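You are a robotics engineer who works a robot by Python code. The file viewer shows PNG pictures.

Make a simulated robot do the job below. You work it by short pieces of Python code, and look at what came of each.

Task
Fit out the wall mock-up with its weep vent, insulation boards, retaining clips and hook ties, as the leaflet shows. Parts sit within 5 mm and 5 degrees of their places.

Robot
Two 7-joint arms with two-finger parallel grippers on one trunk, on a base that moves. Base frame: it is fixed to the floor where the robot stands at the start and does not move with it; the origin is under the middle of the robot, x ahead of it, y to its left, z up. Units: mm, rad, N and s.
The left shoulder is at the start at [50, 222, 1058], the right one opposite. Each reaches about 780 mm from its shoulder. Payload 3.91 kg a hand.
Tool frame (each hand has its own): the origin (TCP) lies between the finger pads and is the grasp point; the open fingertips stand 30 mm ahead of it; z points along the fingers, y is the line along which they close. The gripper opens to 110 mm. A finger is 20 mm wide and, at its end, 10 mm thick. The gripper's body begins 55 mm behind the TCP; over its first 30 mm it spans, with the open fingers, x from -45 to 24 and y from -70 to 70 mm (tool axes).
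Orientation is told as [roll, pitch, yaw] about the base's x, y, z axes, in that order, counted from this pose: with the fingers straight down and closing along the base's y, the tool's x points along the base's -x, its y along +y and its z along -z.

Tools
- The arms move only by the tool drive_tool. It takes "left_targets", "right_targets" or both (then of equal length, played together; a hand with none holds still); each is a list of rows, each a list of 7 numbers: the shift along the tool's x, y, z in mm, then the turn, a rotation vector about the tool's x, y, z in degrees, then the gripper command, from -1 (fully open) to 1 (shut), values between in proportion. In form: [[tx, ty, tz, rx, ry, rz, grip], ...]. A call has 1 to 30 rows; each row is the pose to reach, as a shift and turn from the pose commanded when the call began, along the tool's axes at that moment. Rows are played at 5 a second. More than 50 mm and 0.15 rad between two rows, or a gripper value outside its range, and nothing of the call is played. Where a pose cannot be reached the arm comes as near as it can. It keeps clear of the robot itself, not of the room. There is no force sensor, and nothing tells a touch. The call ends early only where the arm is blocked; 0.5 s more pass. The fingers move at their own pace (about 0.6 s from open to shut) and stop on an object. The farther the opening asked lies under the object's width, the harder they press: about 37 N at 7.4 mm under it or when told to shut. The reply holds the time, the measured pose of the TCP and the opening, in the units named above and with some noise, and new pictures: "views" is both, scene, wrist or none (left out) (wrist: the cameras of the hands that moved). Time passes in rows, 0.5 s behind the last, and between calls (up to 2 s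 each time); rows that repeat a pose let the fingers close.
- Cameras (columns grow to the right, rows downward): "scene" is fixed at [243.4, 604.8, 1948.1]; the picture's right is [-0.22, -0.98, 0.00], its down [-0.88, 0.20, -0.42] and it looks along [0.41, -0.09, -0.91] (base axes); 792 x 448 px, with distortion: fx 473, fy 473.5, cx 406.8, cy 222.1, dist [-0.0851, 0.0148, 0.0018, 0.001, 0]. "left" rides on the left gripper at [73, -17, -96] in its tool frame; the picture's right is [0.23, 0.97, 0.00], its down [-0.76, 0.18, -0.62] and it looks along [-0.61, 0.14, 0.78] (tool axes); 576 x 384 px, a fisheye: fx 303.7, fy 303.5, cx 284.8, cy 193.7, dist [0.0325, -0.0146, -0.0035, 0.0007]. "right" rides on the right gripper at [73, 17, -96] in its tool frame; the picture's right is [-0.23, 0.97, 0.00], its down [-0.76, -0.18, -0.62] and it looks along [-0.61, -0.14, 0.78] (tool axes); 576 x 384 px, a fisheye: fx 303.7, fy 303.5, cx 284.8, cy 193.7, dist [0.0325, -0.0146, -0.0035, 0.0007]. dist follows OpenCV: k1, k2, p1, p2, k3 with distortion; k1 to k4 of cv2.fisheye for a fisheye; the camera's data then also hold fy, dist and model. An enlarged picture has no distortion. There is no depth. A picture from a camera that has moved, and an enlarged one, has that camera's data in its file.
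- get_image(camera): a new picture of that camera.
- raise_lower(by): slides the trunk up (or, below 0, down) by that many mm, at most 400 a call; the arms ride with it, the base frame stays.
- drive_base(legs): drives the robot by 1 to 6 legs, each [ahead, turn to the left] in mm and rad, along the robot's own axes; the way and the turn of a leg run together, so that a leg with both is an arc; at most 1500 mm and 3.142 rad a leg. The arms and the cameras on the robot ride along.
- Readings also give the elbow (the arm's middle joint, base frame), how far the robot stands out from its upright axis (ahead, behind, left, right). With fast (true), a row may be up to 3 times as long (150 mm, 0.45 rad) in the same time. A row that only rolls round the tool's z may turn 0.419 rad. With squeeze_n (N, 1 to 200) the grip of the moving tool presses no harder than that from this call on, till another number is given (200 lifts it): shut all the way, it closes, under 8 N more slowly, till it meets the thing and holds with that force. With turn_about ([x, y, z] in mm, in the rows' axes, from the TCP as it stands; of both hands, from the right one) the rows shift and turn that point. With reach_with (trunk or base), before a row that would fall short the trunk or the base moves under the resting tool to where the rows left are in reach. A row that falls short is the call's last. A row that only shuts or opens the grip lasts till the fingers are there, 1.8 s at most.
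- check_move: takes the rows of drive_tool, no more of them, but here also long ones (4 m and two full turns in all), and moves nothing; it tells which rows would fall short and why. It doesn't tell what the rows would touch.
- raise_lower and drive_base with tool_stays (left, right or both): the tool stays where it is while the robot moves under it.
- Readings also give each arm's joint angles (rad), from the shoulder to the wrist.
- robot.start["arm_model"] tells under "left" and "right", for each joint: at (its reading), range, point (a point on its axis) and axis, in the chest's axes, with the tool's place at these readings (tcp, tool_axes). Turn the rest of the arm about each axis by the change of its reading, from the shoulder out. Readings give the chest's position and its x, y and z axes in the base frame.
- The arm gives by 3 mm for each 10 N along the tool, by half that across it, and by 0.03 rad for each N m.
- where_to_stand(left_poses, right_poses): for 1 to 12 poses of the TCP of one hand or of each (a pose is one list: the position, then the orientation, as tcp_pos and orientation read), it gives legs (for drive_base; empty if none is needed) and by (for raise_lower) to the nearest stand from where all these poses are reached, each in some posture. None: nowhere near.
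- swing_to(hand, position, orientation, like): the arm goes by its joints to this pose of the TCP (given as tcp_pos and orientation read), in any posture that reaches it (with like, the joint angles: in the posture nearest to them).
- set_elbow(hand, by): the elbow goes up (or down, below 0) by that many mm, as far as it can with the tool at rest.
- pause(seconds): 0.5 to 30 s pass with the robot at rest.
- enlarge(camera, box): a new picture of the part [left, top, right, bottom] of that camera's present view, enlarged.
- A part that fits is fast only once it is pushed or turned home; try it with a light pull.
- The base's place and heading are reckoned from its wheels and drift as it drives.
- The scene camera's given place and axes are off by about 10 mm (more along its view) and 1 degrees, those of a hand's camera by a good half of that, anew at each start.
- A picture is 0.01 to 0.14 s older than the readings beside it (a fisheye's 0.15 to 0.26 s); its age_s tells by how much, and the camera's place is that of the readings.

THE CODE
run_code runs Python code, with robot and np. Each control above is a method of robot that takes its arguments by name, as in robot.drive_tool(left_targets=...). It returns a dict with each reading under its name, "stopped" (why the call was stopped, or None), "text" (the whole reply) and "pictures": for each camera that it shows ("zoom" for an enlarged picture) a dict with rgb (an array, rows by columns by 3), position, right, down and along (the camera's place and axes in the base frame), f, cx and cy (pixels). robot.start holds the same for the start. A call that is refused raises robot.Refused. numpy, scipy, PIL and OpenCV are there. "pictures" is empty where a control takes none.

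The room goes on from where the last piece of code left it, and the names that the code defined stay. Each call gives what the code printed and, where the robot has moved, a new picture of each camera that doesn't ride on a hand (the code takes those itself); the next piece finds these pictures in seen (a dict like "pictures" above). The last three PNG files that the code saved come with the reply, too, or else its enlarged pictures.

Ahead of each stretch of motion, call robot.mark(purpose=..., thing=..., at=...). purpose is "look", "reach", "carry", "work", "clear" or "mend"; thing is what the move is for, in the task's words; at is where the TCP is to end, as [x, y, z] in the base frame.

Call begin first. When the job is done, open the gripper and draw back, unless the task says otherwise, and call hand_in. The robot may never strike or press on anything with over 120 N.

Request:
begin()

```text
The code runs in /workdir/runs/start0.
time: 0.0
left_tcp_pos: [278.7, 337.1, 1130.3]
left_orientation: [-0.001, -0.003, 0.002]
left_width: 109.9
left_joint angles: [0.225, 2.218, 0.323, 1.932, 2.388, -1.792, 0.494]
left_elbow: [28.3, 457.5, 1240.5]
right_tcp_pos: [402.0, -25.0, 1121.4]
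right_orientation: [0.001, 0.0, -0.001]
right_width: 110.1
right_joint angles: [1.988, 0.22, -1.269, 1.381, -1.21, 2.011, -1.836]
right_elbow: [315.0, -269.3, 1181.6]
trunk travel left (down, up): [-300.0, 182.0]
robot x, y, heading: [2.1, -0.6, 0.0]
stands out: [448.0, 293.0, 530.0, 336.0]
chest position: [0.4, 0.1, 1058.7]
chest axes: [[1.0, 0.0, 0.0], [0.0, 1.0, 0.0], [0.0, 0.0, 1.0]]
at 0 s; pictures: scene
```

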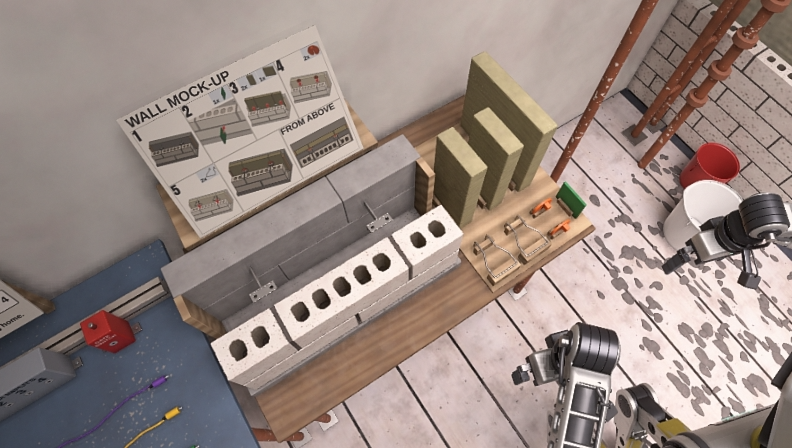

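```python
from PIL import Image
import json
def save(p,name):
    Image.fromarray(np.array(p['rgb'],dtype=np.uint8)).save(name)
r=robot.enlarge(camera='scene',box=[110,20,380,245]); save(r['pictures']['zoom'],'a.png')
print(r['text'])
print({k:v for k,v in r['pictures']['zoom'].items() if k!='rgb'}, r['pictures']['zoom']['rgb'].shape)
r=robot.enlarge(camera='scene',box=[420,150,610,310]); save(r['pictures']['zoom'],'b.png')
r=robot.enlarge(camera='scene',box=[150,120,480,410]); save(r['pictures']['zoom'],'c.png')
print(robot.start.keys())
print(robot.start['arm_model'])
```

```text
1.89 times; it has an f, cx and cy of its own
{'position': array([ 243.4,  604.8, 1948.1]), 'right': array([-0.2214, -0.9752,  0.    ]), 'down': array([-0.8827,  0.2005, -0.425 ]), 'along': array([ 0.4144, -0.0941, -0.9052]), 'f': 893.2, 'cx': 717.0, 'cy': 402.9, 'age_s': 0.048} (447, 792, 3)
dict_keys(['stopped', 'text', 'time', 'left_tcp_pos', 'left_orientation', 'left_width', 'left_joint angles', 'left_elbow', 'right_tcp_pos', 'right_orientation', 'right_width', 'right_joint angles', 'right_elbow', 'trunk travel left (down, up)', 'robot x, y, heading', 'stands out', 'chest position', 'chest axes', 'pictures', 'arm_model'])
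{'left': {'at': [0.22445, 2.21779, 0.32323, 1.93156, 2.38778, -1.79228, 0.49375], 'range': [[-1.15192, 2.96706], [-0.40143, 2.56563], [-2.56563, 2.56563], [0.03491, 2.51327], [-2.86234, 2.86234], [-2.00713, 2.00713], [-3.00197, 3.00197]], 'point': [[50.0, 157.8, 0.0], [50.0, 222.2, 0.0], [38.0, 293.5, 52.5], [27.5, 455.9, 184.0], [110.3, 427.0, 218.6], [278.6, 336.8, 262.0], [278.7, 336.8, 207.0]], 'axis': [[0.0, -1.0, 0.0], [0.9749, 0.0, 0.2225], [0.1341, -0.7979, -0.5876], [0.478, 0.5715, -0.667], [-0.8595, 0.4608, -0.2212], [-0.4723, -0.8814, -0.0007], [-0.0016, 0.0001, 1.0]], 'slides': [False, False, False, False, False, False, False], 'tcp': [278.9, 336.7, 72.0], 'tool_axes': [[-1.0, -0.0019, -0.0016], [-0.0019, 1.0, -0.0001], [0.0016, -0.0001, -1.0]]}, 'right': {'at': [1.98776, 0.22009, -1.26833, 1.37986, -1.20899, 2.00992, -1.83678], 'range': [[-1.15192, 2.96706], [-0.40143, 2.56563], [-2.56563, 2.56563], [0.03491, 2.51327], [-2.86234, 2.86234], [-2.00713, 2.00713], [-3.00197, 3.00197]], 'point': [[50.0, -157.8, 0.0], [50.0, -222.2, 0.0], [129.7, -241.7, 35.3], [316.9, -268.6, 124.7], [356.1, -195.9, 170.3], [402.7, -24.9, 253.6], [402.7, -24.9, 198.6]], 'axis': [[0.0, -1.0, 0.0], [0.4049, 0.0, -0.9143], [0.8923, -0.2183, 0.3952], [-0.446, -0.2907, 0.8465], [0.238, 0.8732, 0.4253], [-0.9648, 0.263, 0.0], [0.0, 0.0001, -1.0]], 'slides': [False, False, False, False, False, False, False], 'tcp': [402.7, -24.9, 63.6], 'tool_axes': [[-1.0, 0.0001, 0.0], [0.0001, 1.0, 0.0001], [0.0, 0.0001, -1.0]]}}
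at 0 s; pictures: a.png, b.png, c.png
```

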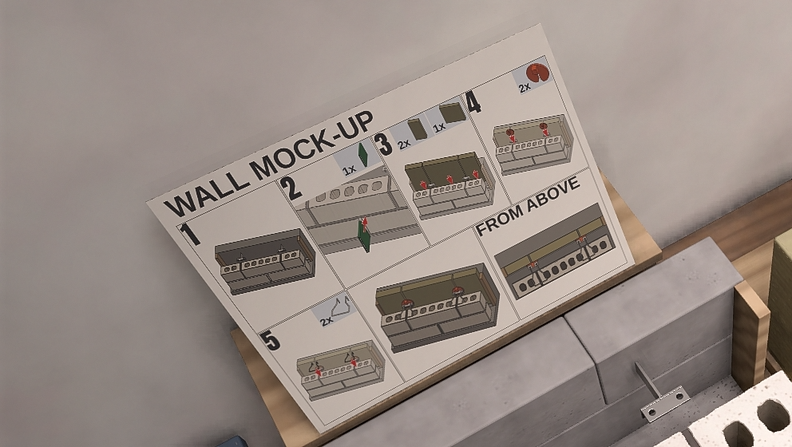

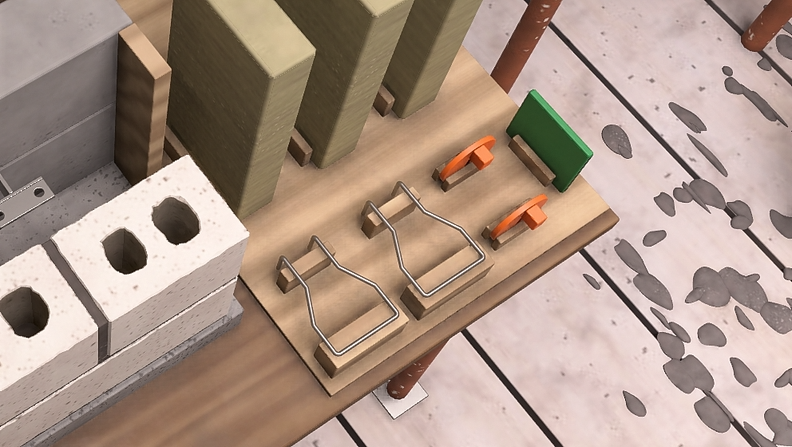

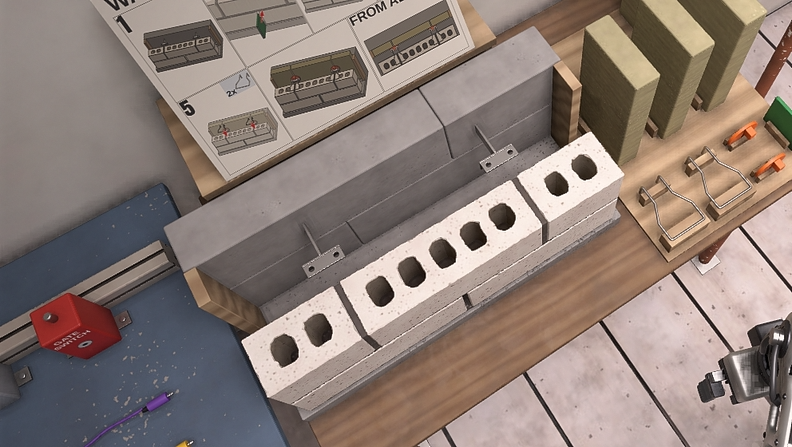

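```python
def zoom(box,name,cam='scene'):
    r=robot.enlarge(camera=cam,box=box); p=r['pictures']['zoom']; save(p,name); print(name,r['text'],p['f'],p['cx'],p['cy']); return p
z1=zoom([180,75,280,150],'a.png')
z2=zoom([250,35,350,125],'b.png')
z3=zoom([170,150,270,225],'c.png')
```

```text
a.png 5.66 times; it has an f, cx and cy of its own 2676.7 1420.1 858.9
b.png 4.74 times; it has an f, cx and cy of its own 2242.0 912.6 909.5
c.png 5.80 times; it has an f, cx and cy of its own 2745.6 1501.3 430.2
at 0 s; pictures: a.png, b.png, c.png
```

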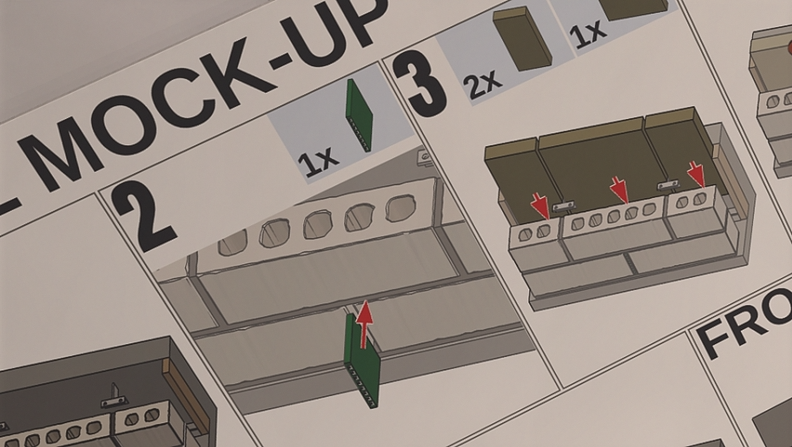

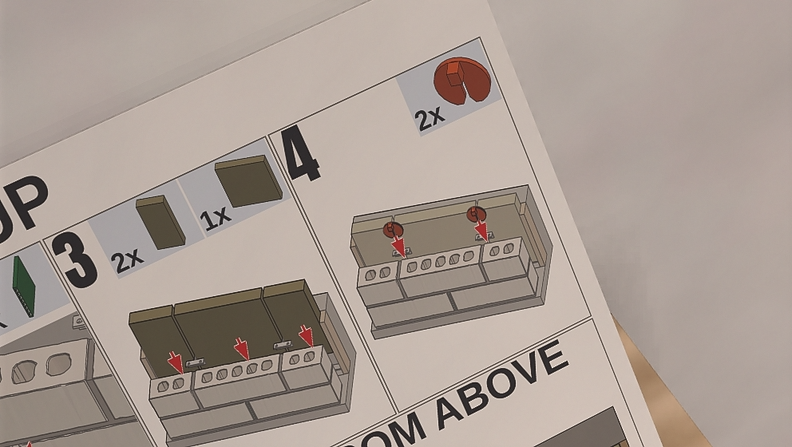

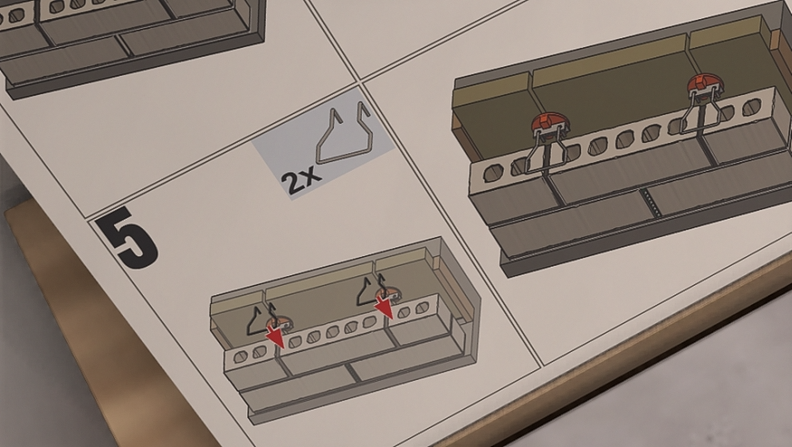

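```python
z1=zoom([220,140,310,200],'a.png')
z2=zoom([275,100,365,175],'b.png')
z3=zoom([130,110,220,175],'c.png')
```

```text
a.png 7.29 times; it has an f, cx and cy of its own 3447.0 1443.1 609.1
b.png 5.83 times; it has an f, cx and cy of its own 2758.4 907.9 721.8
c.png 6.52 times; it has an f, cx and cy of its own 3084.6 1951.6 759.6
at 0 s; pictures: a.png, b.png, c.png
```

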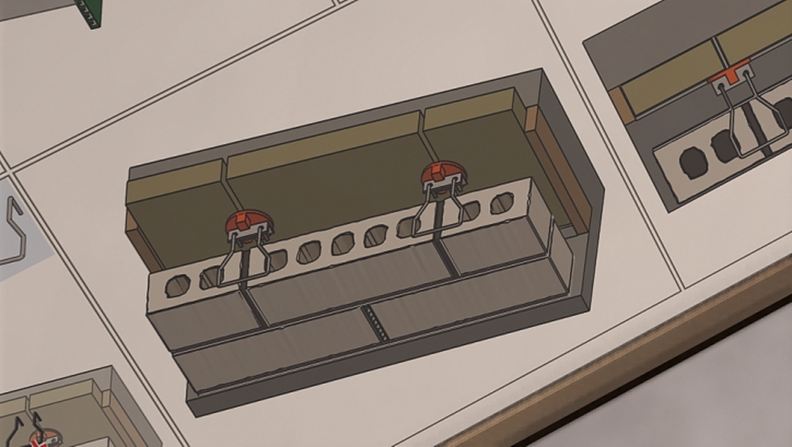

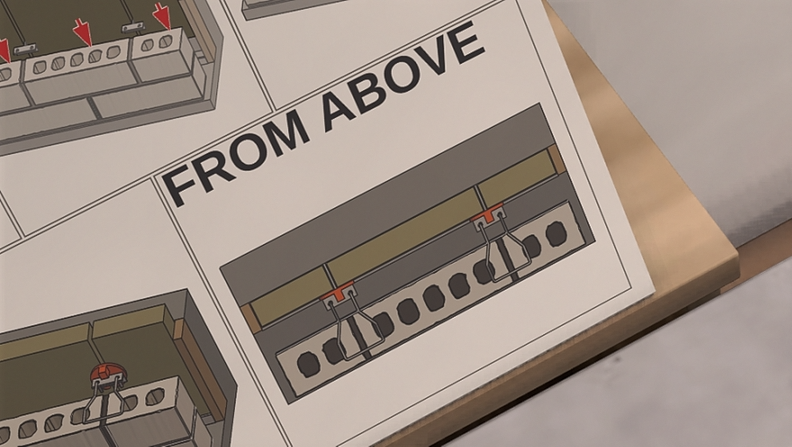

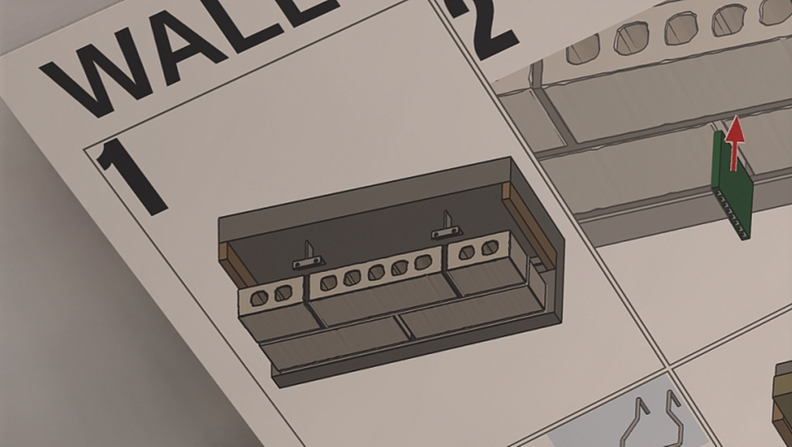

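```python
z1=zoom([225,250,325,320],'a.png')
z2=zoom([340,180,440,250],'b.png')
z3=zoom([515,175,605,250],'c.png')
```

```text
a.png 6.27 times; it has an f, cx and cy of its own 2967.7 1233.2 -175.3
b.png 6.38 times; it has an f, cx and cy of its own 3017.3 503.7 268.9
c.png 5.88 times; it has an f, cx and cy of its own 2781.3 -515.0 281.7
at 0 s; pictures: a.png, b.png, c.png
```

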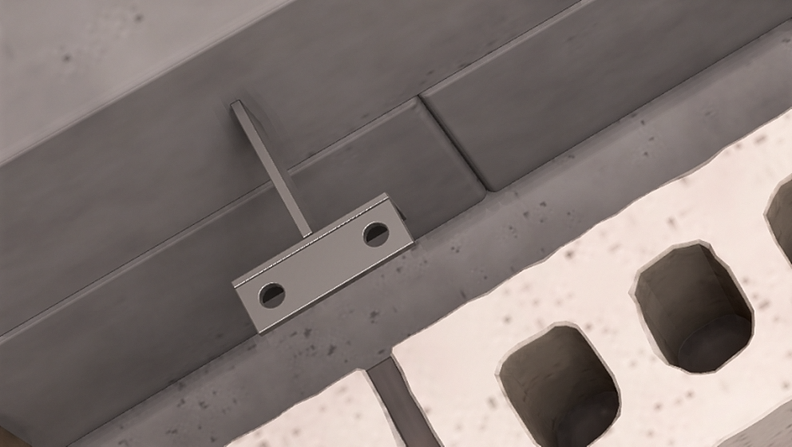

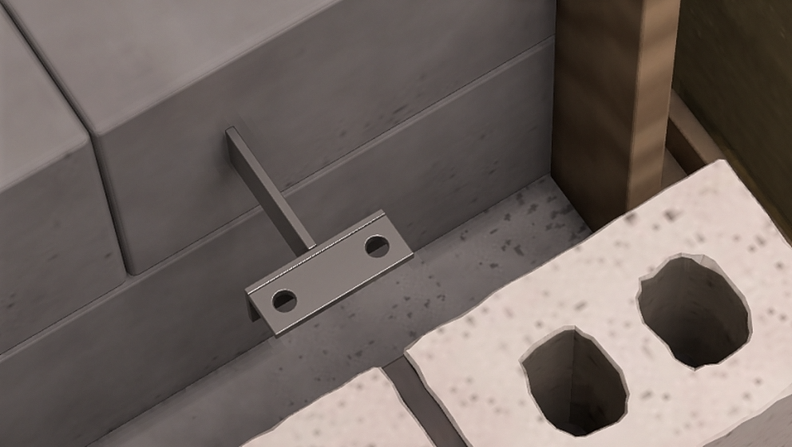

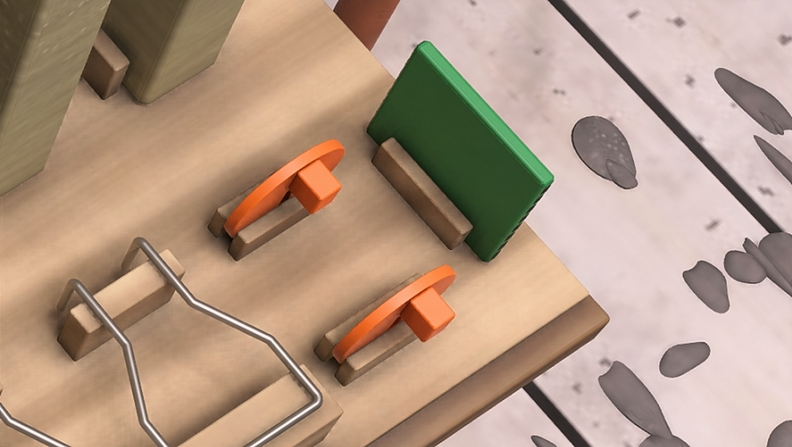

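```python
z1=zoom([460,210,560,290],'a.png')
z2=zoom([420,45,570,230],'b.png')
z3=zoom([310,280,420,355],'c.png')
```

```text
a.png 5.55 times; it has an f, cx and cy of its own 2622.9 -180.3 67.8
b.png 2.36 times; it has an f, cx and cy of its own 1117.8 183.1 428.2
c.png 5.87 times; it has an f, cx and cy of its own 2778.1 644.3 -339.8
at 0 s; pictures: a.png, b.png, c.png
```

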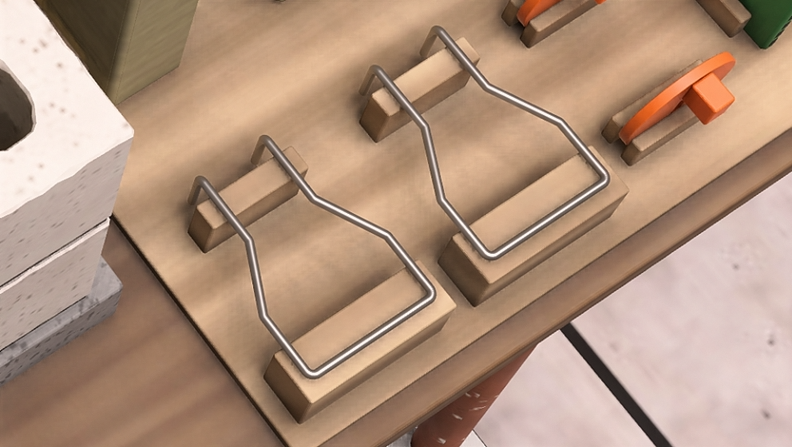

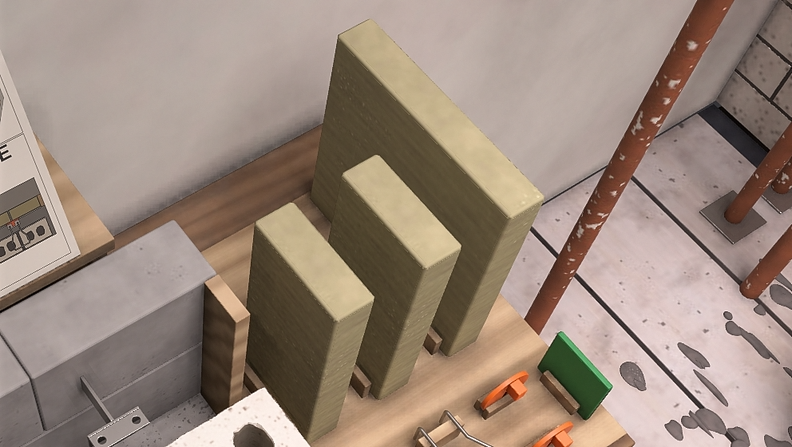

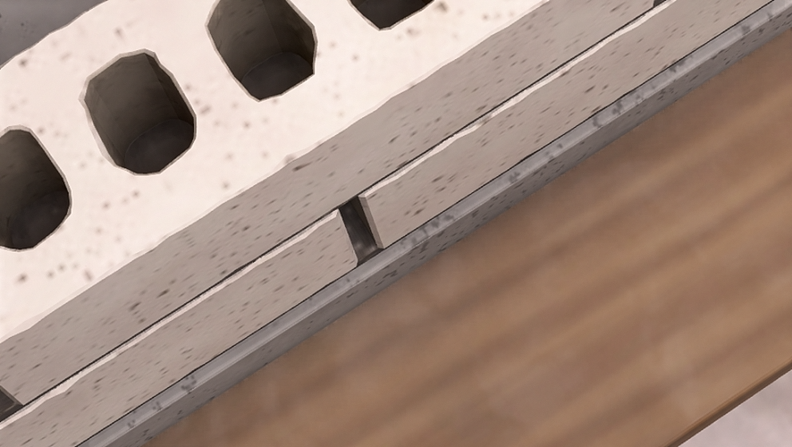

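```python
rl=robot.get_image(camera='left'); rr=robot.get_image(camera='right')
save(rl['pictures']['left'],'a.png'); save(rr['pictures']['right'],'b.png')
for p in (rl['pictures']['left'],rr['pictures']['right'],robot.start['pictures']['scene']):
    print({k:v for k,v in p.items() if k!='rgb'})
```

```text
{'position': array([ 208.1,  319.8, 1224. ]), 'right': array([-2.273e-01,  9.738e-01, -7.000e-04]), 'down': array([0.7612, 0.1781, 0.6236]), 'along': array([ 0.6074,  0.1412, -0.7818]), 'f': 303.7, 'cx': 284.8, 'cy': 193.7, 'fy': 303.5, 'dist': array([ 0.0325, -0.0146, -0.0035,  0.0007]), 'model': 'fisheye', 'age_s': 0.218}
{'position': array([ 330.4,   -8.5, 1217.8]), 'right': array([ 0.227 ,  0.9739, -0.0016]), 'down': array([ 0.761 , -0.1763,  0.6243]), 'along': array([ 0.6077, -0.143 , -0.7812]), 'f': 303.7, 'cx': 284.8, 'cy': 193.7, 'fy': 303.5, 'dist': array([ 0.0325, -0.0146, -0.0035,  0.0007]), 'model': 'fisheye', 'age_s': 0.209}
{'position': array([ 243.4,  604.8, 1948.1]), 'right': array([-0.2214, -0.9752,  0.    ]), 'down': array([-0.8827,  0.2005, -0.425 ]), 'along': array([ 0.4144, -0.0941, -0.9052]), 'f': 473.0, 'cx': 406.8, 'cy': 222.1, 'fy': 473.5, 'dist': array([-0.0851,  0.0148,  0.0018,  0.001 ,  0.    ]), 'model': 'radial', 'age_s': 0.048}
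at 0 s; pictures: a.png, b.png
```

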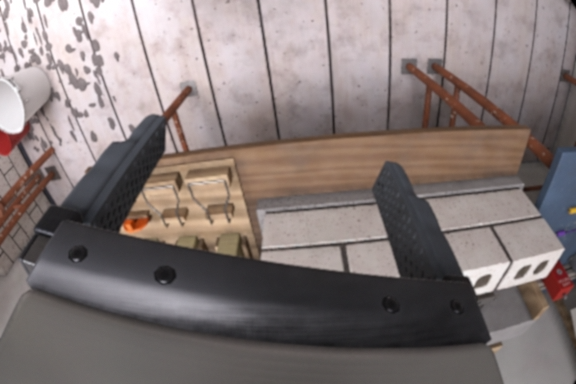

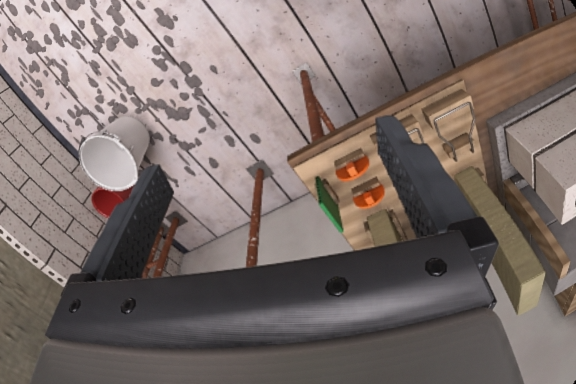

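```python
import cv2
def ray(p,u,v):
    f=p['f']; fy=p.get('fy',f)
    K=np.array([[f,0,p['cx']],[0,fy,p['cy']],[0,0,1.]])
    pt=np.array([[[u,v]]],float)
    m=p.get('model')
    if m=='fisheye': x,y=cv2.fisheye.undistortPoints(pt,K,np.array(p['dist'],float).reshape(4,1))[0,0]
    elif m=='radial': x,y=cv2.undistortPointsIter(pt,K,np.array(p['dist'],float),None,None,(cv2.TERM_CRITERIA_COUNT,50,0))[0,0]
    else: x,y=(u-p['cx'])/f,(v-p['cy'])/fy
    d=x*np.array(p['right'])+y*np.array(p['down'])+np.array(p['along'])
    return np.array(p['position'],float),d/np.linalg.norm(d)
def proj(p,X):
    X=np.atleast_2d(np.array(X,float))-np.array(p['position'])
    c=np.stack([X@np.array(p['right']),X@np.array(p['down']),X@np.array(p['along'])],1)
    f=p['f']; fy=p.get('fy',f); m=p.get('model')
    if m=='fisheye':
        r=np.hypot(c[:,0],c[:,1]); th=np.arctan2(r,c[:,2]); k=p['dist']
        td=th*(1+k[0]*th**2+k[1]*th**4+k[2]*th**6+k[3]*th**8)
        x=c[:,0]/np.maximum(r,1e-9)*td; y=c[:,1]/np.maximum(r,1e-9)*td
    else:
        x=c[:,0]/c[:,2]; y=c[:,1]/c[:,2]
        if m=='radial':
            k1,k2,p1,p2,k3=p['dist']; r2=x*x+y*y; s=1+k1*r2+k2*r2**2+k3*r2**3
            x,y=x*s+2*p1*x*y+p2*(r2+2*x*x), y*s+p1*(r2+2*y*y)+2*p2*x*y
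    return np.stack([f*x+p['cx'],fy*y+p['cy']],1)
def onz(p,u,v,z):
    o,d=ray(p,u,v); return o+d*(z-o[2])/d[2]
def tri(*obs):
    A=np.zeros((3,3)); b=np.zeros(3); rs=[]
    for p,u,v in obs:
        o,d=ray(p,u,v); M=np.eye(3)-np.outer(d,d); A+=M; b+=M@o; rs.append((o,M))
    X=np.linalg.solve(A,b)
    return X.round(1),[round(float(np.linalg.norm(M@(X-o))),1) for o,M in rs]
np.set_printoptions(suppress=True,precision=2,linewidth=160)
S0=robot.start['pictures']['scene']; L0=rl['pictures']['left']; R0=rr['pictures']['right']
zl1=zoom([130,140,280,270],'a.png','left')
zl2=zoom([400,110,576,310],'b.png','left')
zr1=zoom([280,120,420,250],'c.png','right')
```

```text
a.png 3.44 times; it has an f, cx and cy of its own 1045.6 592.2 243.4
b.png 1.72 times; it has an f, cx and cy of its own 520.9 -207.1 239.4
c.png 3.80 times; it has an f, cx and cy of its own 1153.2 18.3 324.6
at 0 s; pictures: a.png, b.png, c.png
```

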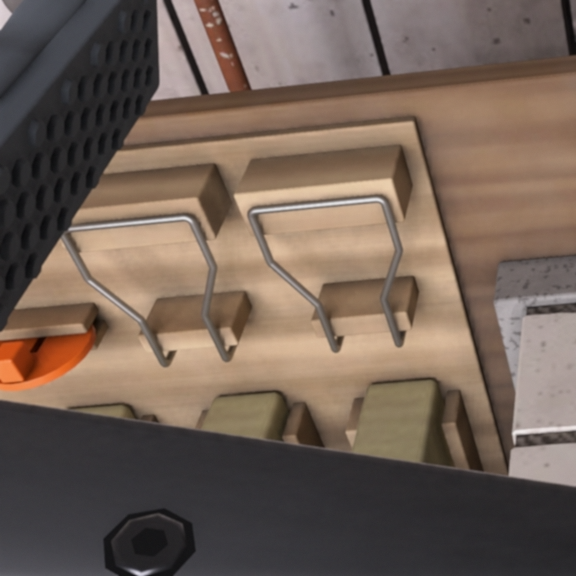

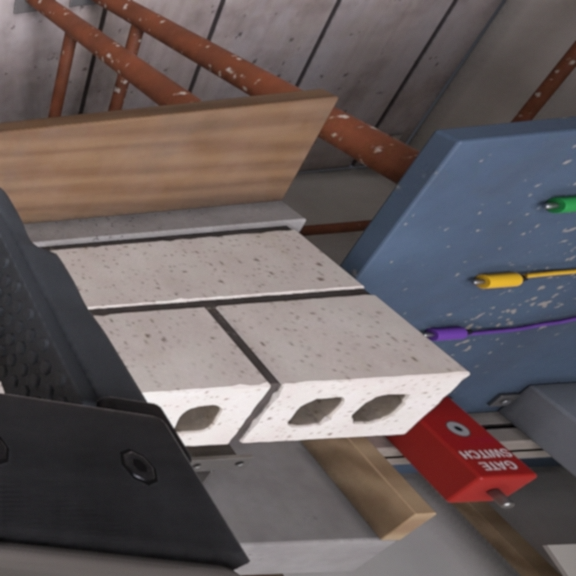

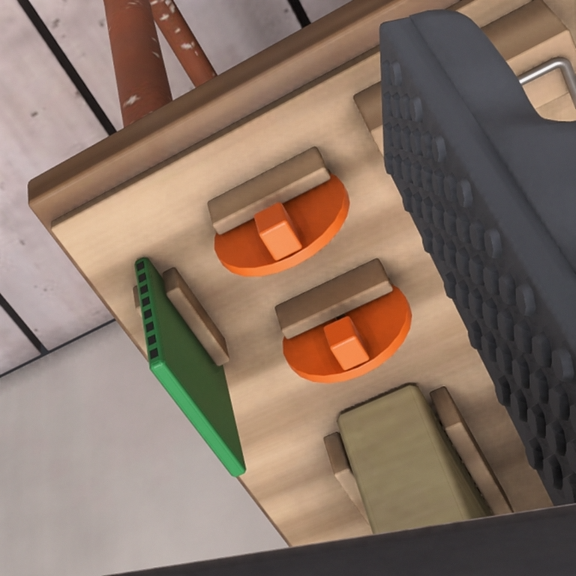

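```python
zr2=zoom([410,60,576,320],'a.png','right')
zl3=zoom([240,170,400,290],'b.png','left')
zs1=zoom([195,310,300,448],'c.png')
```

```text
a.png 1.38 times; it has an f, cx and cy of its own 419.2 -127.7 297.9
b.png 3.37 times; it has an f, cx and cy of its own 1022.4 156.5 154.2
c.png 3.08 times; it has an f, cx and cy of its own 1458.0 900.3 -272.5
at 0 s; pictures: a.png, b.png, c.png
```

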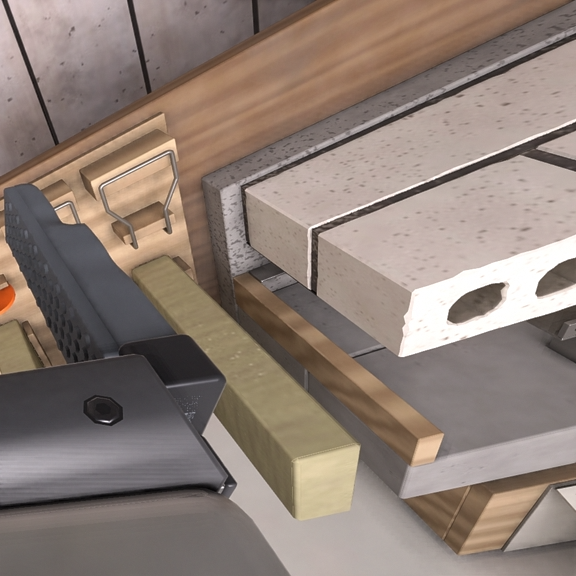

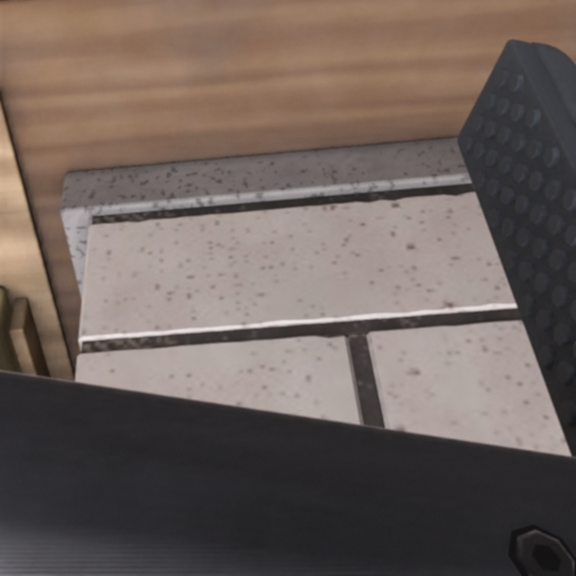

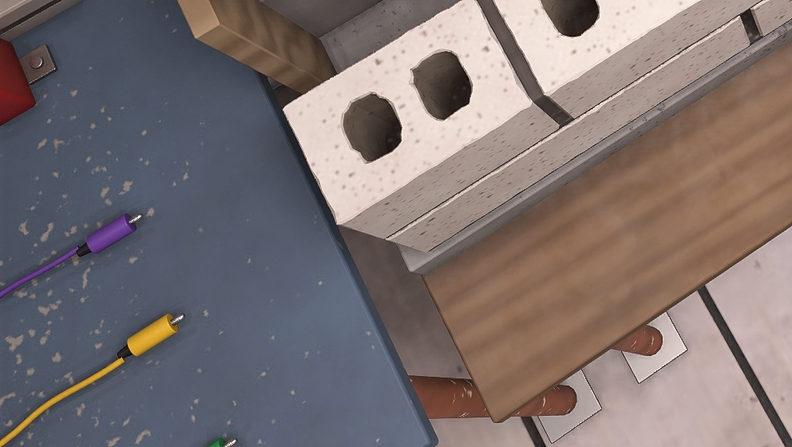

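```python
from scipy.optimize import least_squares
from scipy.spatial.transform import Rotation as Rot
def mk(base,f,cx,cy): 
    return dict(position=base['position'],right=base['right'],down=base['down'],along=base['along'],f=f,cx=cx,cy=cy)
sA=mk(S0,2781.3,-515.0,281.7); sB=mk(S0,2622.9,-180.3,67.8); sC=mk(S0,1117.8,183.1,428.2); sD=mk(S0,3017.3,503.7,268.9); sE=mk(S0,2967.7,1233.2,-175.3); sF=mk(S0,2778.1,644.3,-339.8)
pts={
'tableFR':[('s',sA,590,296),('r',zr1,28,204)],
'ventTopNear':[('s',sA,550,179),('r',zr1,155,363)],
'ventTopFar':[('s',sA,426,43),('r',zr1,238,473)],
'tie1L':[('s',sB,313,373),('l',zl1,381,201),('r',zr2,173,153)],
'tie1R':[('s',sB,432,296),('l',zl1,253,211),('r',zr2,102,186)],
'tie1HookL':[('s',sB,201,181),('l',zl1,399,342),('r',zr2,170,232)],
'tie1HookR':[('s',sB,265,139),('l',zl1,336,348),('r',zr2,135,246)],
'tie2L':[('s',sB,491,255),('l',zl1,191,218)],
'tie2HookL':[('s',sB,375,70),('l',zl1,227,358)],
'tie2HookR':[('s',sB,438,31),('l',zl1,166,362)],
'trayFL':[('l',zl1,414,119),('r',zr2,163,113)],
'brickFR':[('s',sB,133,131),('r',zr2,412,291)],
'brickBR':[('s',sD,722,160),('r',zr2,401,357)],
'brickFL':[('s',zs1,337,224),('l',zl2,468,374)],
'tableFL':[('s',zs1,497,422),('l',zl2,337,96)],
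'b1FR':[('s',sC,373,296),('r',zr2,294,460)],
'b1FL':[('s',sC,335,321),('r',zr2,359,445)],
'b1BR':[('s',sC,293,203),('r',zr2,299,520)],
'b1BL':[('s',sC,255,222),('r',zr2,351,511)],
'battenR_FR':[('s',sC,249,314),('r',zr2,417,437)],
'battenR_FL':[('s',sC,232,323),('r',zr2,444,433)],
'battenL_FL':[('s',zs1,199,37),('l',zl2,435,514)],
'plinthFR':[('s',sB,122,288),('l',zl3,62,208),('r',zr2,219,188)],
}
for k,v in pts.items(): print(k,*tri(*[o[1:] for o in v]))
```

```text
tableFR [709.1 -93.5 621.8] [5.4, 5.4]
ventTopNear [726.5 -28.6 761.5] [0.1, 0.1]
ventTopFar [807.9   4.9 769.4] [1.3, 1.3]
tie1L [578.4 284.2 743.1] [5.6, 1.9, 6.3]
tie1R [605.8 213.  736.9] [5.0, 3.1, 6.6]
tie1HookL [691.3 306.7 736.9] [3.2, 2.6, 5.2]
tie1HookR [707.2 267.7 734. ] [3.3, 3.6, 6.3]
tie2L [627.8 174.  728.8] [1.4, 1.4]
tie2HookL [735.8 199.3 734.2] [2.7, 2.7]
tie2HookR [750.2 160.1 732.9] [2.9, 2.9]
trayFL [543.  290.9 702.3] [3.3, 3.3]
brickFR [643.5 380.  941.5] [3.1, 3.1]
brickBR [728.2 411.3 942.8] [1.2, 1.2]
brickFL [428.1 936.1 959.5] [3.1, 3.1]
tableFL [298.8 906.4 718.9] [5.8, 5.8]
b1FR [ 773.5  292.5 1005.8] [0.3, 0.3]
b1FL [ 754.3  336.9 1007.3] [0.5, 0.5]
b1BR [ 899.1  339.2 1009.1] [2.2, 2.2]
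b1BL [ 884.8  383.  1009.9] [2.6, 2.6]
battenR_FR [789.6 413.7 989.3] [0.6, 0.6]
battenR_FL [783.9 432.2 990.3] [0.5, 0.5]
battenL_FL [ 555.8  999.6 1009. ] [2.4, 2.4]
plinthFR [646.9 359.8 728.3] [4.4, 2.7, 7.0]
at 0 s; pictures: none, as the robot has not moved
```

```python
def adj(p,c):
    q=dict(p); R=Rot.from_rotvec(np.radians(c[3:6])).as_matrix()
    q['position']=np.array(p['position'])+c[:3]
    for k in('right','down','along'): q[k]=R@np.array(p[k])
    return q
names=[k for k in pts if k!='tableFR' ]
def bundle(pts,names,levels):
    X0=np.array([tri(*[o[1:] for o in pts[k]])[0] for k in names])
    def res(x):
        C={'s':x[0:6],'l':x[6:12],'r':x[12:18]}; X=x[18:].reshape(-1,3); out=[]
        for i,k in enumerate(names):
            for c,p,u,v in pts[k]:
                q=adj(p,C[c]); e=proj(q,X[i])[0]-[u,v]
                dist=np.linalg.norm(X[i]-q['position'])
                out+=list(e*dist/p['f']/1.2)
        out+=list(x[0:3]/8)+list(x[3:6]/0.7)+list(x[6:9]/4)+list(x[9:12]/0.45)+list(x[12:15]/4)+list(x[15:18]/0.45)
        for g in levels:
            z=np.array([X[names.index(k),2] for k in g]); out+=list((z-z.mean())/0.7)
        return np.array(out)
    s=least_squares(res,np.r_[np.zeros(18),X0.ravel()],loss='soft_l1')
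    return s
s=bundle(pts,names,[['brickFR','brickBR','brickFL'],['b1FR','b1FL','b1BR','b1BL'],['battenR_FR','battenR_FL','battenL_FL'],['tie1L','tie1R','tie2L','tie1HookL','tie1HookR','tie2HookL','tie2HookR'],['ventTopNear','ventTopFar']])
print(s.cost, s.x[:18].reshape(3,6))
P={k:x for k,x in zip(names,s.x[18:].reshape(-1,3))}
for k in P: print(k,P[k])
cS=s.x[:6]
d=P['brickFL']-P['brickFR']; print(np.linalg.norm(d), np.degrees(np.arctan2(-d[0],d[1])))
```

```text
17.052302041159983 [[-3.39 -4.1   2.16 -0.36  0.57 -0.77]
 [-1.37 -1.44 -0.23 -0.81  0.22 -0.37]
 [ 2.42  2.75 -0.29 -0.    0.15  0.29]]
ventTopNear [684.84 -21.48 809.64]
ventTopFar [765.54   7.96 809.74]
tie1L [560.57 274.15 761.42]
tie1R [584.1  205.28 761.07]
tie1HookL [666.4  294.79 760.6 ]
tie1HookR [680.   257.19 760.4 ]
tie2L [597.18 170.88 760.91]
tie2HookL [703.88 192.6  760.85]
tie2HookR [716.87 155.08 760.81]
trayFL [531.85 282.15 719.43]
brickFR [625.2  365.77 953.11]
brickBR [708.12 396.75 953.55]
brickFL [424.03 923.56 952.79]
tableFL [293.1  894.43 713.2 ]
b1FR [ 748.83  279.76 1017.49]
b1FL [ 731.95  322.92 1017.62]
b1BR [ 872.56  326.38 1018.52]
b1BL [ 860.07  369.09 1018.53]
battenR_FR [767.32 398.59 998.9 ]
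battenR_FL [763.02 416.94 999.26]
battenL_FL [552.44 987.32 999.59]
plinthFR [625.55 346.58 748.96]
592.9593074599518 19.832502848092084
at 0 s; pictures: none, as the robot has not moved
```

```python
th=np.radians(19.83)
ex=np.array([np.cos(th),np.sin(th),0]); ey=np.array([-np.sin(th),np.cos(th),0]); ez=np.array([0,0,1.])
O=(P['brickFL']+P['brickFR'])/2; O[2]=0
Rw=np.stack([ex,ey,ez],1)
def toW(X): return (np.array(X)-O)@Rw
def toB(w): return O+Rw@np.array(w,float)
print(O)
for k in P: print(k,toW(P[k]))
def onplane(p,u,v,axis,val):
    o,d=ray(p,u,v); o=toW(o); d=d@Rw; return o+d*(val-o[axis])/d[axis]
A=lambda p:adj(p,cS)
print('anchorR plate z=953',[onplane(A(sD),u,v,2,953) for u,v in [(284,300),(377,246),(246,291),(383,210),(414,254),(277,336),(231,128),(313,247)]])
print('anchorL plate z=953',[onplane(A(sE),u,v,2,953) for u,v in [(272,295),(376,234),(232,284),(386,193),(414,241),(260,333),(236,101),(307,235)]])
print('joint',[onplane(A(sF),u,v,0,0) for u,v in [(339,210),(360,194),(359,264),(378,250)]])
print('boards',[onplane(A(sC),u,v,2,1018) for u,v in [(373,296),(335,321),(293,203),(255,222),(461,246),(424,269),(378,155),(342,174),(543,197),(508,221),(371,19),(337,36)]])
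zs2=zoom([380,120,480,230],'a.png'); zs3=zoom([150,240,260,350],'b.png'); zs4=zoom([450,45,570,150],'c.png')
```

```text
[524.61 644.67   0.  ]
ventTopNear [ -75.26 -681.    809.64]
ventTopFar [  10.65 -680.68  809.74]
tie1L [ -91.86 -360.75  761.42]
tie1R [ -93.09 -433.51  761.07]
tie1HookL [  14.69 -377.23  760.6 ]
tie1HookR [  14.73 -417.21  760.4 ]
tie2L [ -92.46 -470.32  760.91]
tie2HookL [  15.28 -486.07  760.85]
tie2HookR [  14.77 -525.77  760.81]
trayFL [-116.17 -343.48  719.43]
brickFR [   0.01 -296.48  953.11]
brickBR [  88.53 -295.47  953.55]
brickFL [ -0.01 296.48 952.79]
tableFL [-133.06  313.49  713.2 ]
b1FR [  87.14 -419.34 1017.49]
b1FL [  85.89 -373.   1017.62]
b1BR [ 219.34 -417.45 1018.52]
b1BL [ 222.08 -373.04 1018.53]
battenR_FR [ 144.84 -313.82  998.9 ]
battenR_FL [ 147.02 -295.1   999.26]
battenL_FL [142.41 312.89 999.59]
plinthFR [  -6.17 -314.65  748.96]
anchorR plate z=953 [array([ 128.56, -130.6 ,  953.  ]), array([ 128.38, -170.31,  953.  ]), array([ 139.13, -120.96,  953.  ]), array([ 139.49, -179.97,  953.  ]), array([ 118.28, -179.87,  953.  ]), array([ 117.85, -121.04,  953.  ]), array([ 198.91, -150.87,  953.  ]), array([ 140.8 , -150.56,  953.  ])]
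anchorL plate z=953 [array([127.66, 170.59, 953.  ]), array([127.66, 131.  , 953.  ]), array([138.72, 180.38, 953.  ]), array([139.09, 121.43, 953.  ]), array([118.19, 121.14, 953.  ]), array([117.79, 179.85, 953.  ]), array([198.58, 150.41, 953.  ]), array([140.42, 151.13, 953.  ])]
joint [array([  0.  ,   4.14, 847.99]), array([  0.  ,  -6.  , 851.68]), array([  0.  ,   4.47, 750.65]), array([  0.  ,  -5.37, 753.59])]
boards [array([  87.83, -419.47, 1018.  ]), array([  85.55, -371.75, 1018.  ]), array([ 219.38, -418.34, 1018.  ]), array([ 221.41, -372.81, 1018.  ]), array([  86.02, -528.23, 1018.  ]), array([  84.99, -480.46, 1018.  ]), array([ 220.32, -527.5 , 1018.  ]), array([ 221.26, -481.66, 1018.  ]), array([  86.53, -636.15, 1018.  ]), array([  83.44, -587.04, 1018.  ]), array([ 372.76, -635.  , 1018.  ]), array([ 373.41, -588.64, 1018.  ])]
a.png 4.04 times; it has an f, cx and cy of its own 1911.6 301.6 415.0
b.png 3.94 times; it has an f, cx and cy of its own 1861.6 1209.2 -70.7
c.png 4.10 times; it has an f, cx and cy of its own 1940.0 -35.1 743.4
at 0 s; pictures: a.png, b.png, c.png
```

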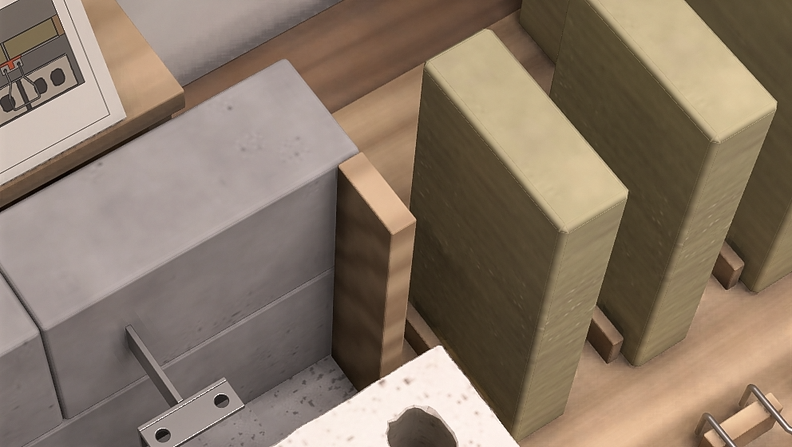

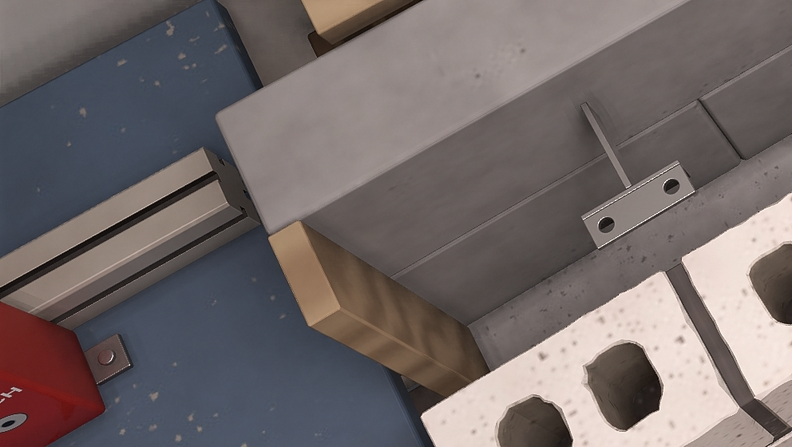

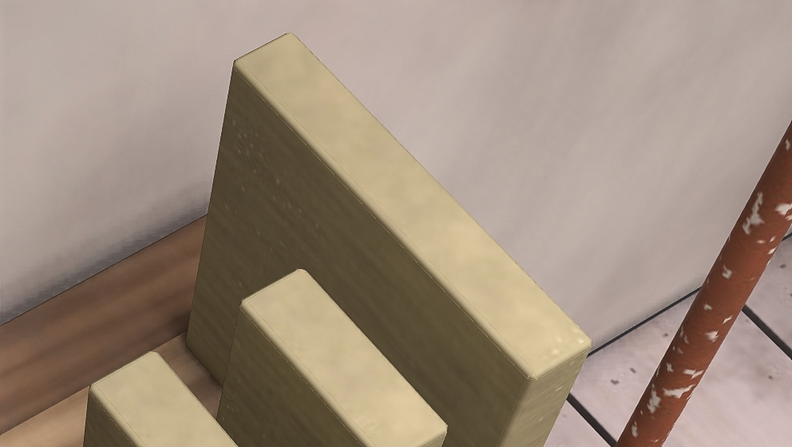

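```python
AM=robot.start['arm_model']
def fk(hand,q,all=False):
    m=AM[hand]; R=np.eye(3); t=np.zeros(3); ps=[]
    for i in range(7):
        a=np.array(m['axis'][i]); a=a/np.linalg.norm(a); p=np.array(m['point'][i])
        ps.append(R@p+t)
        Ri=Rot.from_rotvec(a*(q[i]-m['at'][i])).as_matrix()
        t=R@(p-Ri@p)+t; R=R@Ri
    T=R@np.array(m['tcp'])+t; Rt=R@np.array(m['tool_axes']).T
    return (T,Rt,np.array(ps)) if all else (T,Rt)
R0t=np.diag([-1.,1,-1])
def rpy2R(o): return Rot.from_euler('xyz',o).as_matrix()@R0t
def R2rpy(R): return Rot.from_matrix(R@R0t.T).as_euler('xyz')
def Wori(pitch=0,yaw=0,roll=0):   # tool axes in the wall frame; pitch>0: fingers lean forward
    return Rot.from_euler('xyz',[roll,-pitch,yaw],degrees=True).as_matrix()@R0t
def poseB(w,Rwt): return list(map(float,toB(w)))+list(map(float,R2rpy(Rw@Rwt)))
print(toW([0,0,0]))
print('feet',onplane(A(zs1),570,405,2,0),onplane(A(zs1),652,345,2,0),onplane(A(S0),520,291,2,0))
print('blue edge',[onplane(A(zs1),u,v,2,z) for u,v in [(437,443),(270,90)] for z in (750,850)])
def stand(**k):
    r=robot.where_to_stand(**k); print(r['text']); return r
r=stand(right_poses=[poseB([174,0,1290],Wori(0,90)),poseB([174,0,1034],Wori(0,90))])
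print(r.keys())
r=stand(right_poses=[poseB([229,-612,1290],Wori(0,0)),poseB([229,-612,1000],Wori(0,0))])
r=stand(right_poses=[poseB([229,-612,1003],Wori(30,0)),poseB([174,223,1250],Wori(30,90)),poseB([174,223,1034],Wori(30,90)),poseB([-75,-681,785],Wori(45,0)),poseB([-30,0,815],Wori(45,0))])
r=stand(left_poses=[poseB([229,-612,1003],Wori(30,0)),poseB([174,223,1250],Wori(30,90)),poseB([174,223,1034],Wori(30,90)),poseB([-75,-681,785],Wori(45,0)),poseB([-30,0,815],Wori(45,0))])
zb=zoom([480,250,792,448],'a.png')
```

```text
[-712.2  -428.48    0.  ]
feet [-78.31 380.25   0.  ] [-74.38 264.55   0.  ] [ -79.39 -679.03    0.  ]
blue edge [array([-125.54,  348.99,  750.  ]), array([-138.63,  324.51,  850.  ]), array([181.93, 348.71, 750.  ]), array([143.23, 324.25, 850.  ])]
legs: [[0.0, 1.293], [546.0, 0.0], [0.0, 0.278]]
by: 100.0
dict_keys(['stopped', 'text', 'legs', 'by', 'pictures'])
legs: [[0.0, 0.244], [309.2, 0.0], [0.0, 0.803]]
by: 100.0
legs: None
by: None
legs: None
by: None
a.png 2.10 times; it has an f, cx and cy of its own 991.8 -113.6 -58.6
at 0 s; pictures: scene, a.png
```

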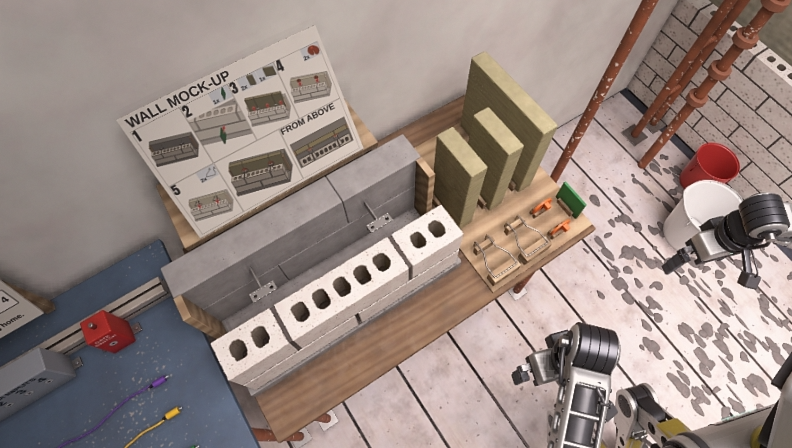

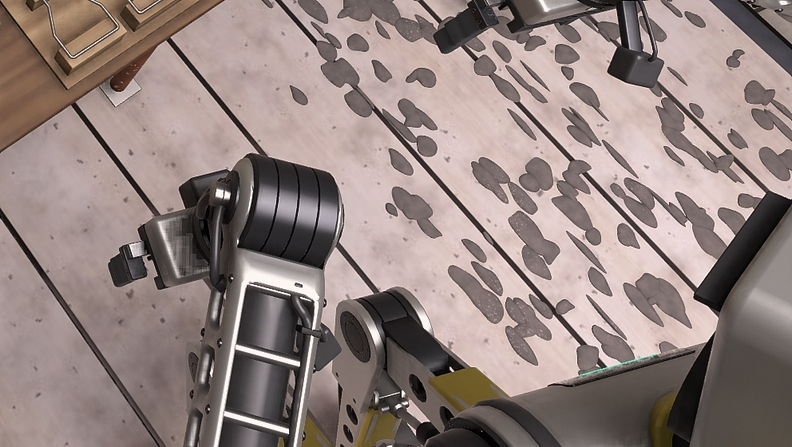

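```python
import time
def jac_fk(hand,q):
    m=AM[hand]; R=np.eye(3); t=np.zeros(3); ps=[]; ax=[]
    for i in range(7):
        a=AX[hand][i]; p=PT[hand][i]
        ps.append(R@p+t); ax.append(R@a)
        an=q[i]-m['at'][i]; K=KK[hand][i]
        Ri=np.eye(3)+np.sin(an)*K+(1-np.cos(an))*(K@K)
        t=R@(p-Ri@p)+t; R=R@Ri
    T=R@np.array(m['tcp'])+t; Rt=R@np.array(m['tool_axes']).T
    ps=np.array(ps); ax=np.array(ax)
    J=np.vstack([np.cross(ax,T-ps).T,ax.T*200])
    return T,Rt,J,ps
AX={h:[np.array(a)/np.linalg.norm(a) for a in AM[h]['axis']] for h in AM}
PT={h:np.array(AM[h]['point']) for h in AM}
KK={h:[np.array([[0,-a[2],a[1]],[a[2],0,-a[0]],[-a[1],a[0],0]]) for a in AX[h]] for h in AM}
LIM={h:np.array(AM[h]['range']) for h in AM}
def ik(hand,T,R,q0,it=60,marg=0.08,center=0.0):
    q=np.array(q0,float); lo=LIM[hand][:,0]+marg; hi=LIM[hand][:,1]-marg; q=np.clip(q,lo,hi)
    for k in range(it):
        t,r,J,ps=jac_fk(hand,q)
        e=np.r_[T-t,cv2.Rodrigues(R@r.T)[0].ravel()*200]
        n=np.linalg.norm(e)
        if n<0.5 : break
        if n>80: e=e*80/n
        free=np.ones(7)
        for _ in range(3):
            Jf=J*free; dq=Jf.T@np.linalg.solve(Jf@Jf.T+100*np.eye(6),e)
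            bad=((q>=hi-1e-6)&(dq>0))|((q<=lo+1e-6)&(dq<0))
            if not bad.any(): break
            free[bad]=0
        q=np.clip(q+dq,lo,hi)
    return q,n
for h in AM:
    ps=PT[h]; print(np.linalg.norm(ps[3]-ps[1]),np.linalg.norm(ps[5]-ps[3]))
    q=np.array(AM[h]['at']); 
    for e in (0.035,0.12,0.3,0.5,0.7):
        q[3]=e; T,R,ps=fk(h,q,True); print(e,np.linalg.norm(ps[5]-ps[1]),end='; ')
    print()
def wrist(w,Rt): return np.array(w)-190*Rt[:,2]
def need(sh):  # worst wrist distance for each part, with best pitch and trunk height
    out={}
    def dist(w,Rt):
        x=wrist(w,Rt); dz=x[2]-np.clip(x[2],760,1240); return np.sqrt((x[0]-sh[0])**2+(x[1]-sh[1])**2+dz**2)
    out['vent']=min((max(dist([-70,-681,790],Wori(p)),dist([-10,0,815],Wori(p))),p) for p in (35,45,60))
    for n,pk,pl,pm in (('b2L',[153,-396],[174,223],35),('b1R',[153,-504],[174,-223],35),('b3',[229,-612],[174,0],25)):
        out[n]=min((max(dist(pk+[1290],Wori(p)),dist(pl+[1290],Wori(p,y))),p,y) for p in (0,15,pm) for y in (90,-90))
    return out
for sx in (-180,-230,-280):
  for sy in (-200,-260,-320):
    print(sx,sy,{k:(int(v[0]),)+v[1:] for k,v in need([sx,sy]).items()})
```

```text
298.29170286818237 288.65207430399664
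0.035 586.185290072113; 0.12 586.9233037693181; 0.3 584.9888814374431; 0.5 577.2893788974771; 0.7 563.8234589852991; 
298.2258540100103 288.73264450006343
0.035 586.2079860510047; 0.12 586.939335348973; 0.3 584.9906909792096; 0.5 577.2753281708996; 0.7 563.7936383186312; 
-180 -200 {'vent': (481, 35), 'b2L': (515, 35, 90), 'b1R': (429, 35, -90), 'b3': (571, 25, -90)}
-180 -260 {'vent': (421, 35), 'b2L': (554, 35, 90), 'b1R': (415, 35, 90), 'b3': (530, 25, 90)}
-180 -320 {'vent': (361, 35), 'b2L': (596, 35, 90), 'b1R': (409, 35, 90), 'b3': (492, 25, 90)}
-230 -200 {'vent': (481, 60), 'b2L': (551, 35, 90), 'b1R': (461, 35, -90), 'b3': (602, 25, -90)}
-230 -260 {'vent': (421, 60), 'b2L': (587, 35, 90), 'b1R': (459, 35, 90), 'b3': (562, 25, 90)}
-230 -320 {'vent': (361, 60), 'b2L': (627, 35, 90), 'b1R': (453, 35, 90), 'b3': (527, 25, 90)}
-280 -200 {'vent': (483, 60), 'b2L': (589, 35, 90), 'b1R': (505, 35, -90), 'b3': (634, 25, -90)}
-280 -260 {'vent': (423, 60), 'b2L': (623, 35, 90), 'b1R': (503, 35, 90), 'b3': (597, 25, 90)}
-280 -320 {'vent': (363, 60), 'b2L': (660, 35, 90), 'b1R': (498, 35, 90), 'b3': (564, 25, 90)}
at 0 s; pictures: none, as the robot has not moved
```

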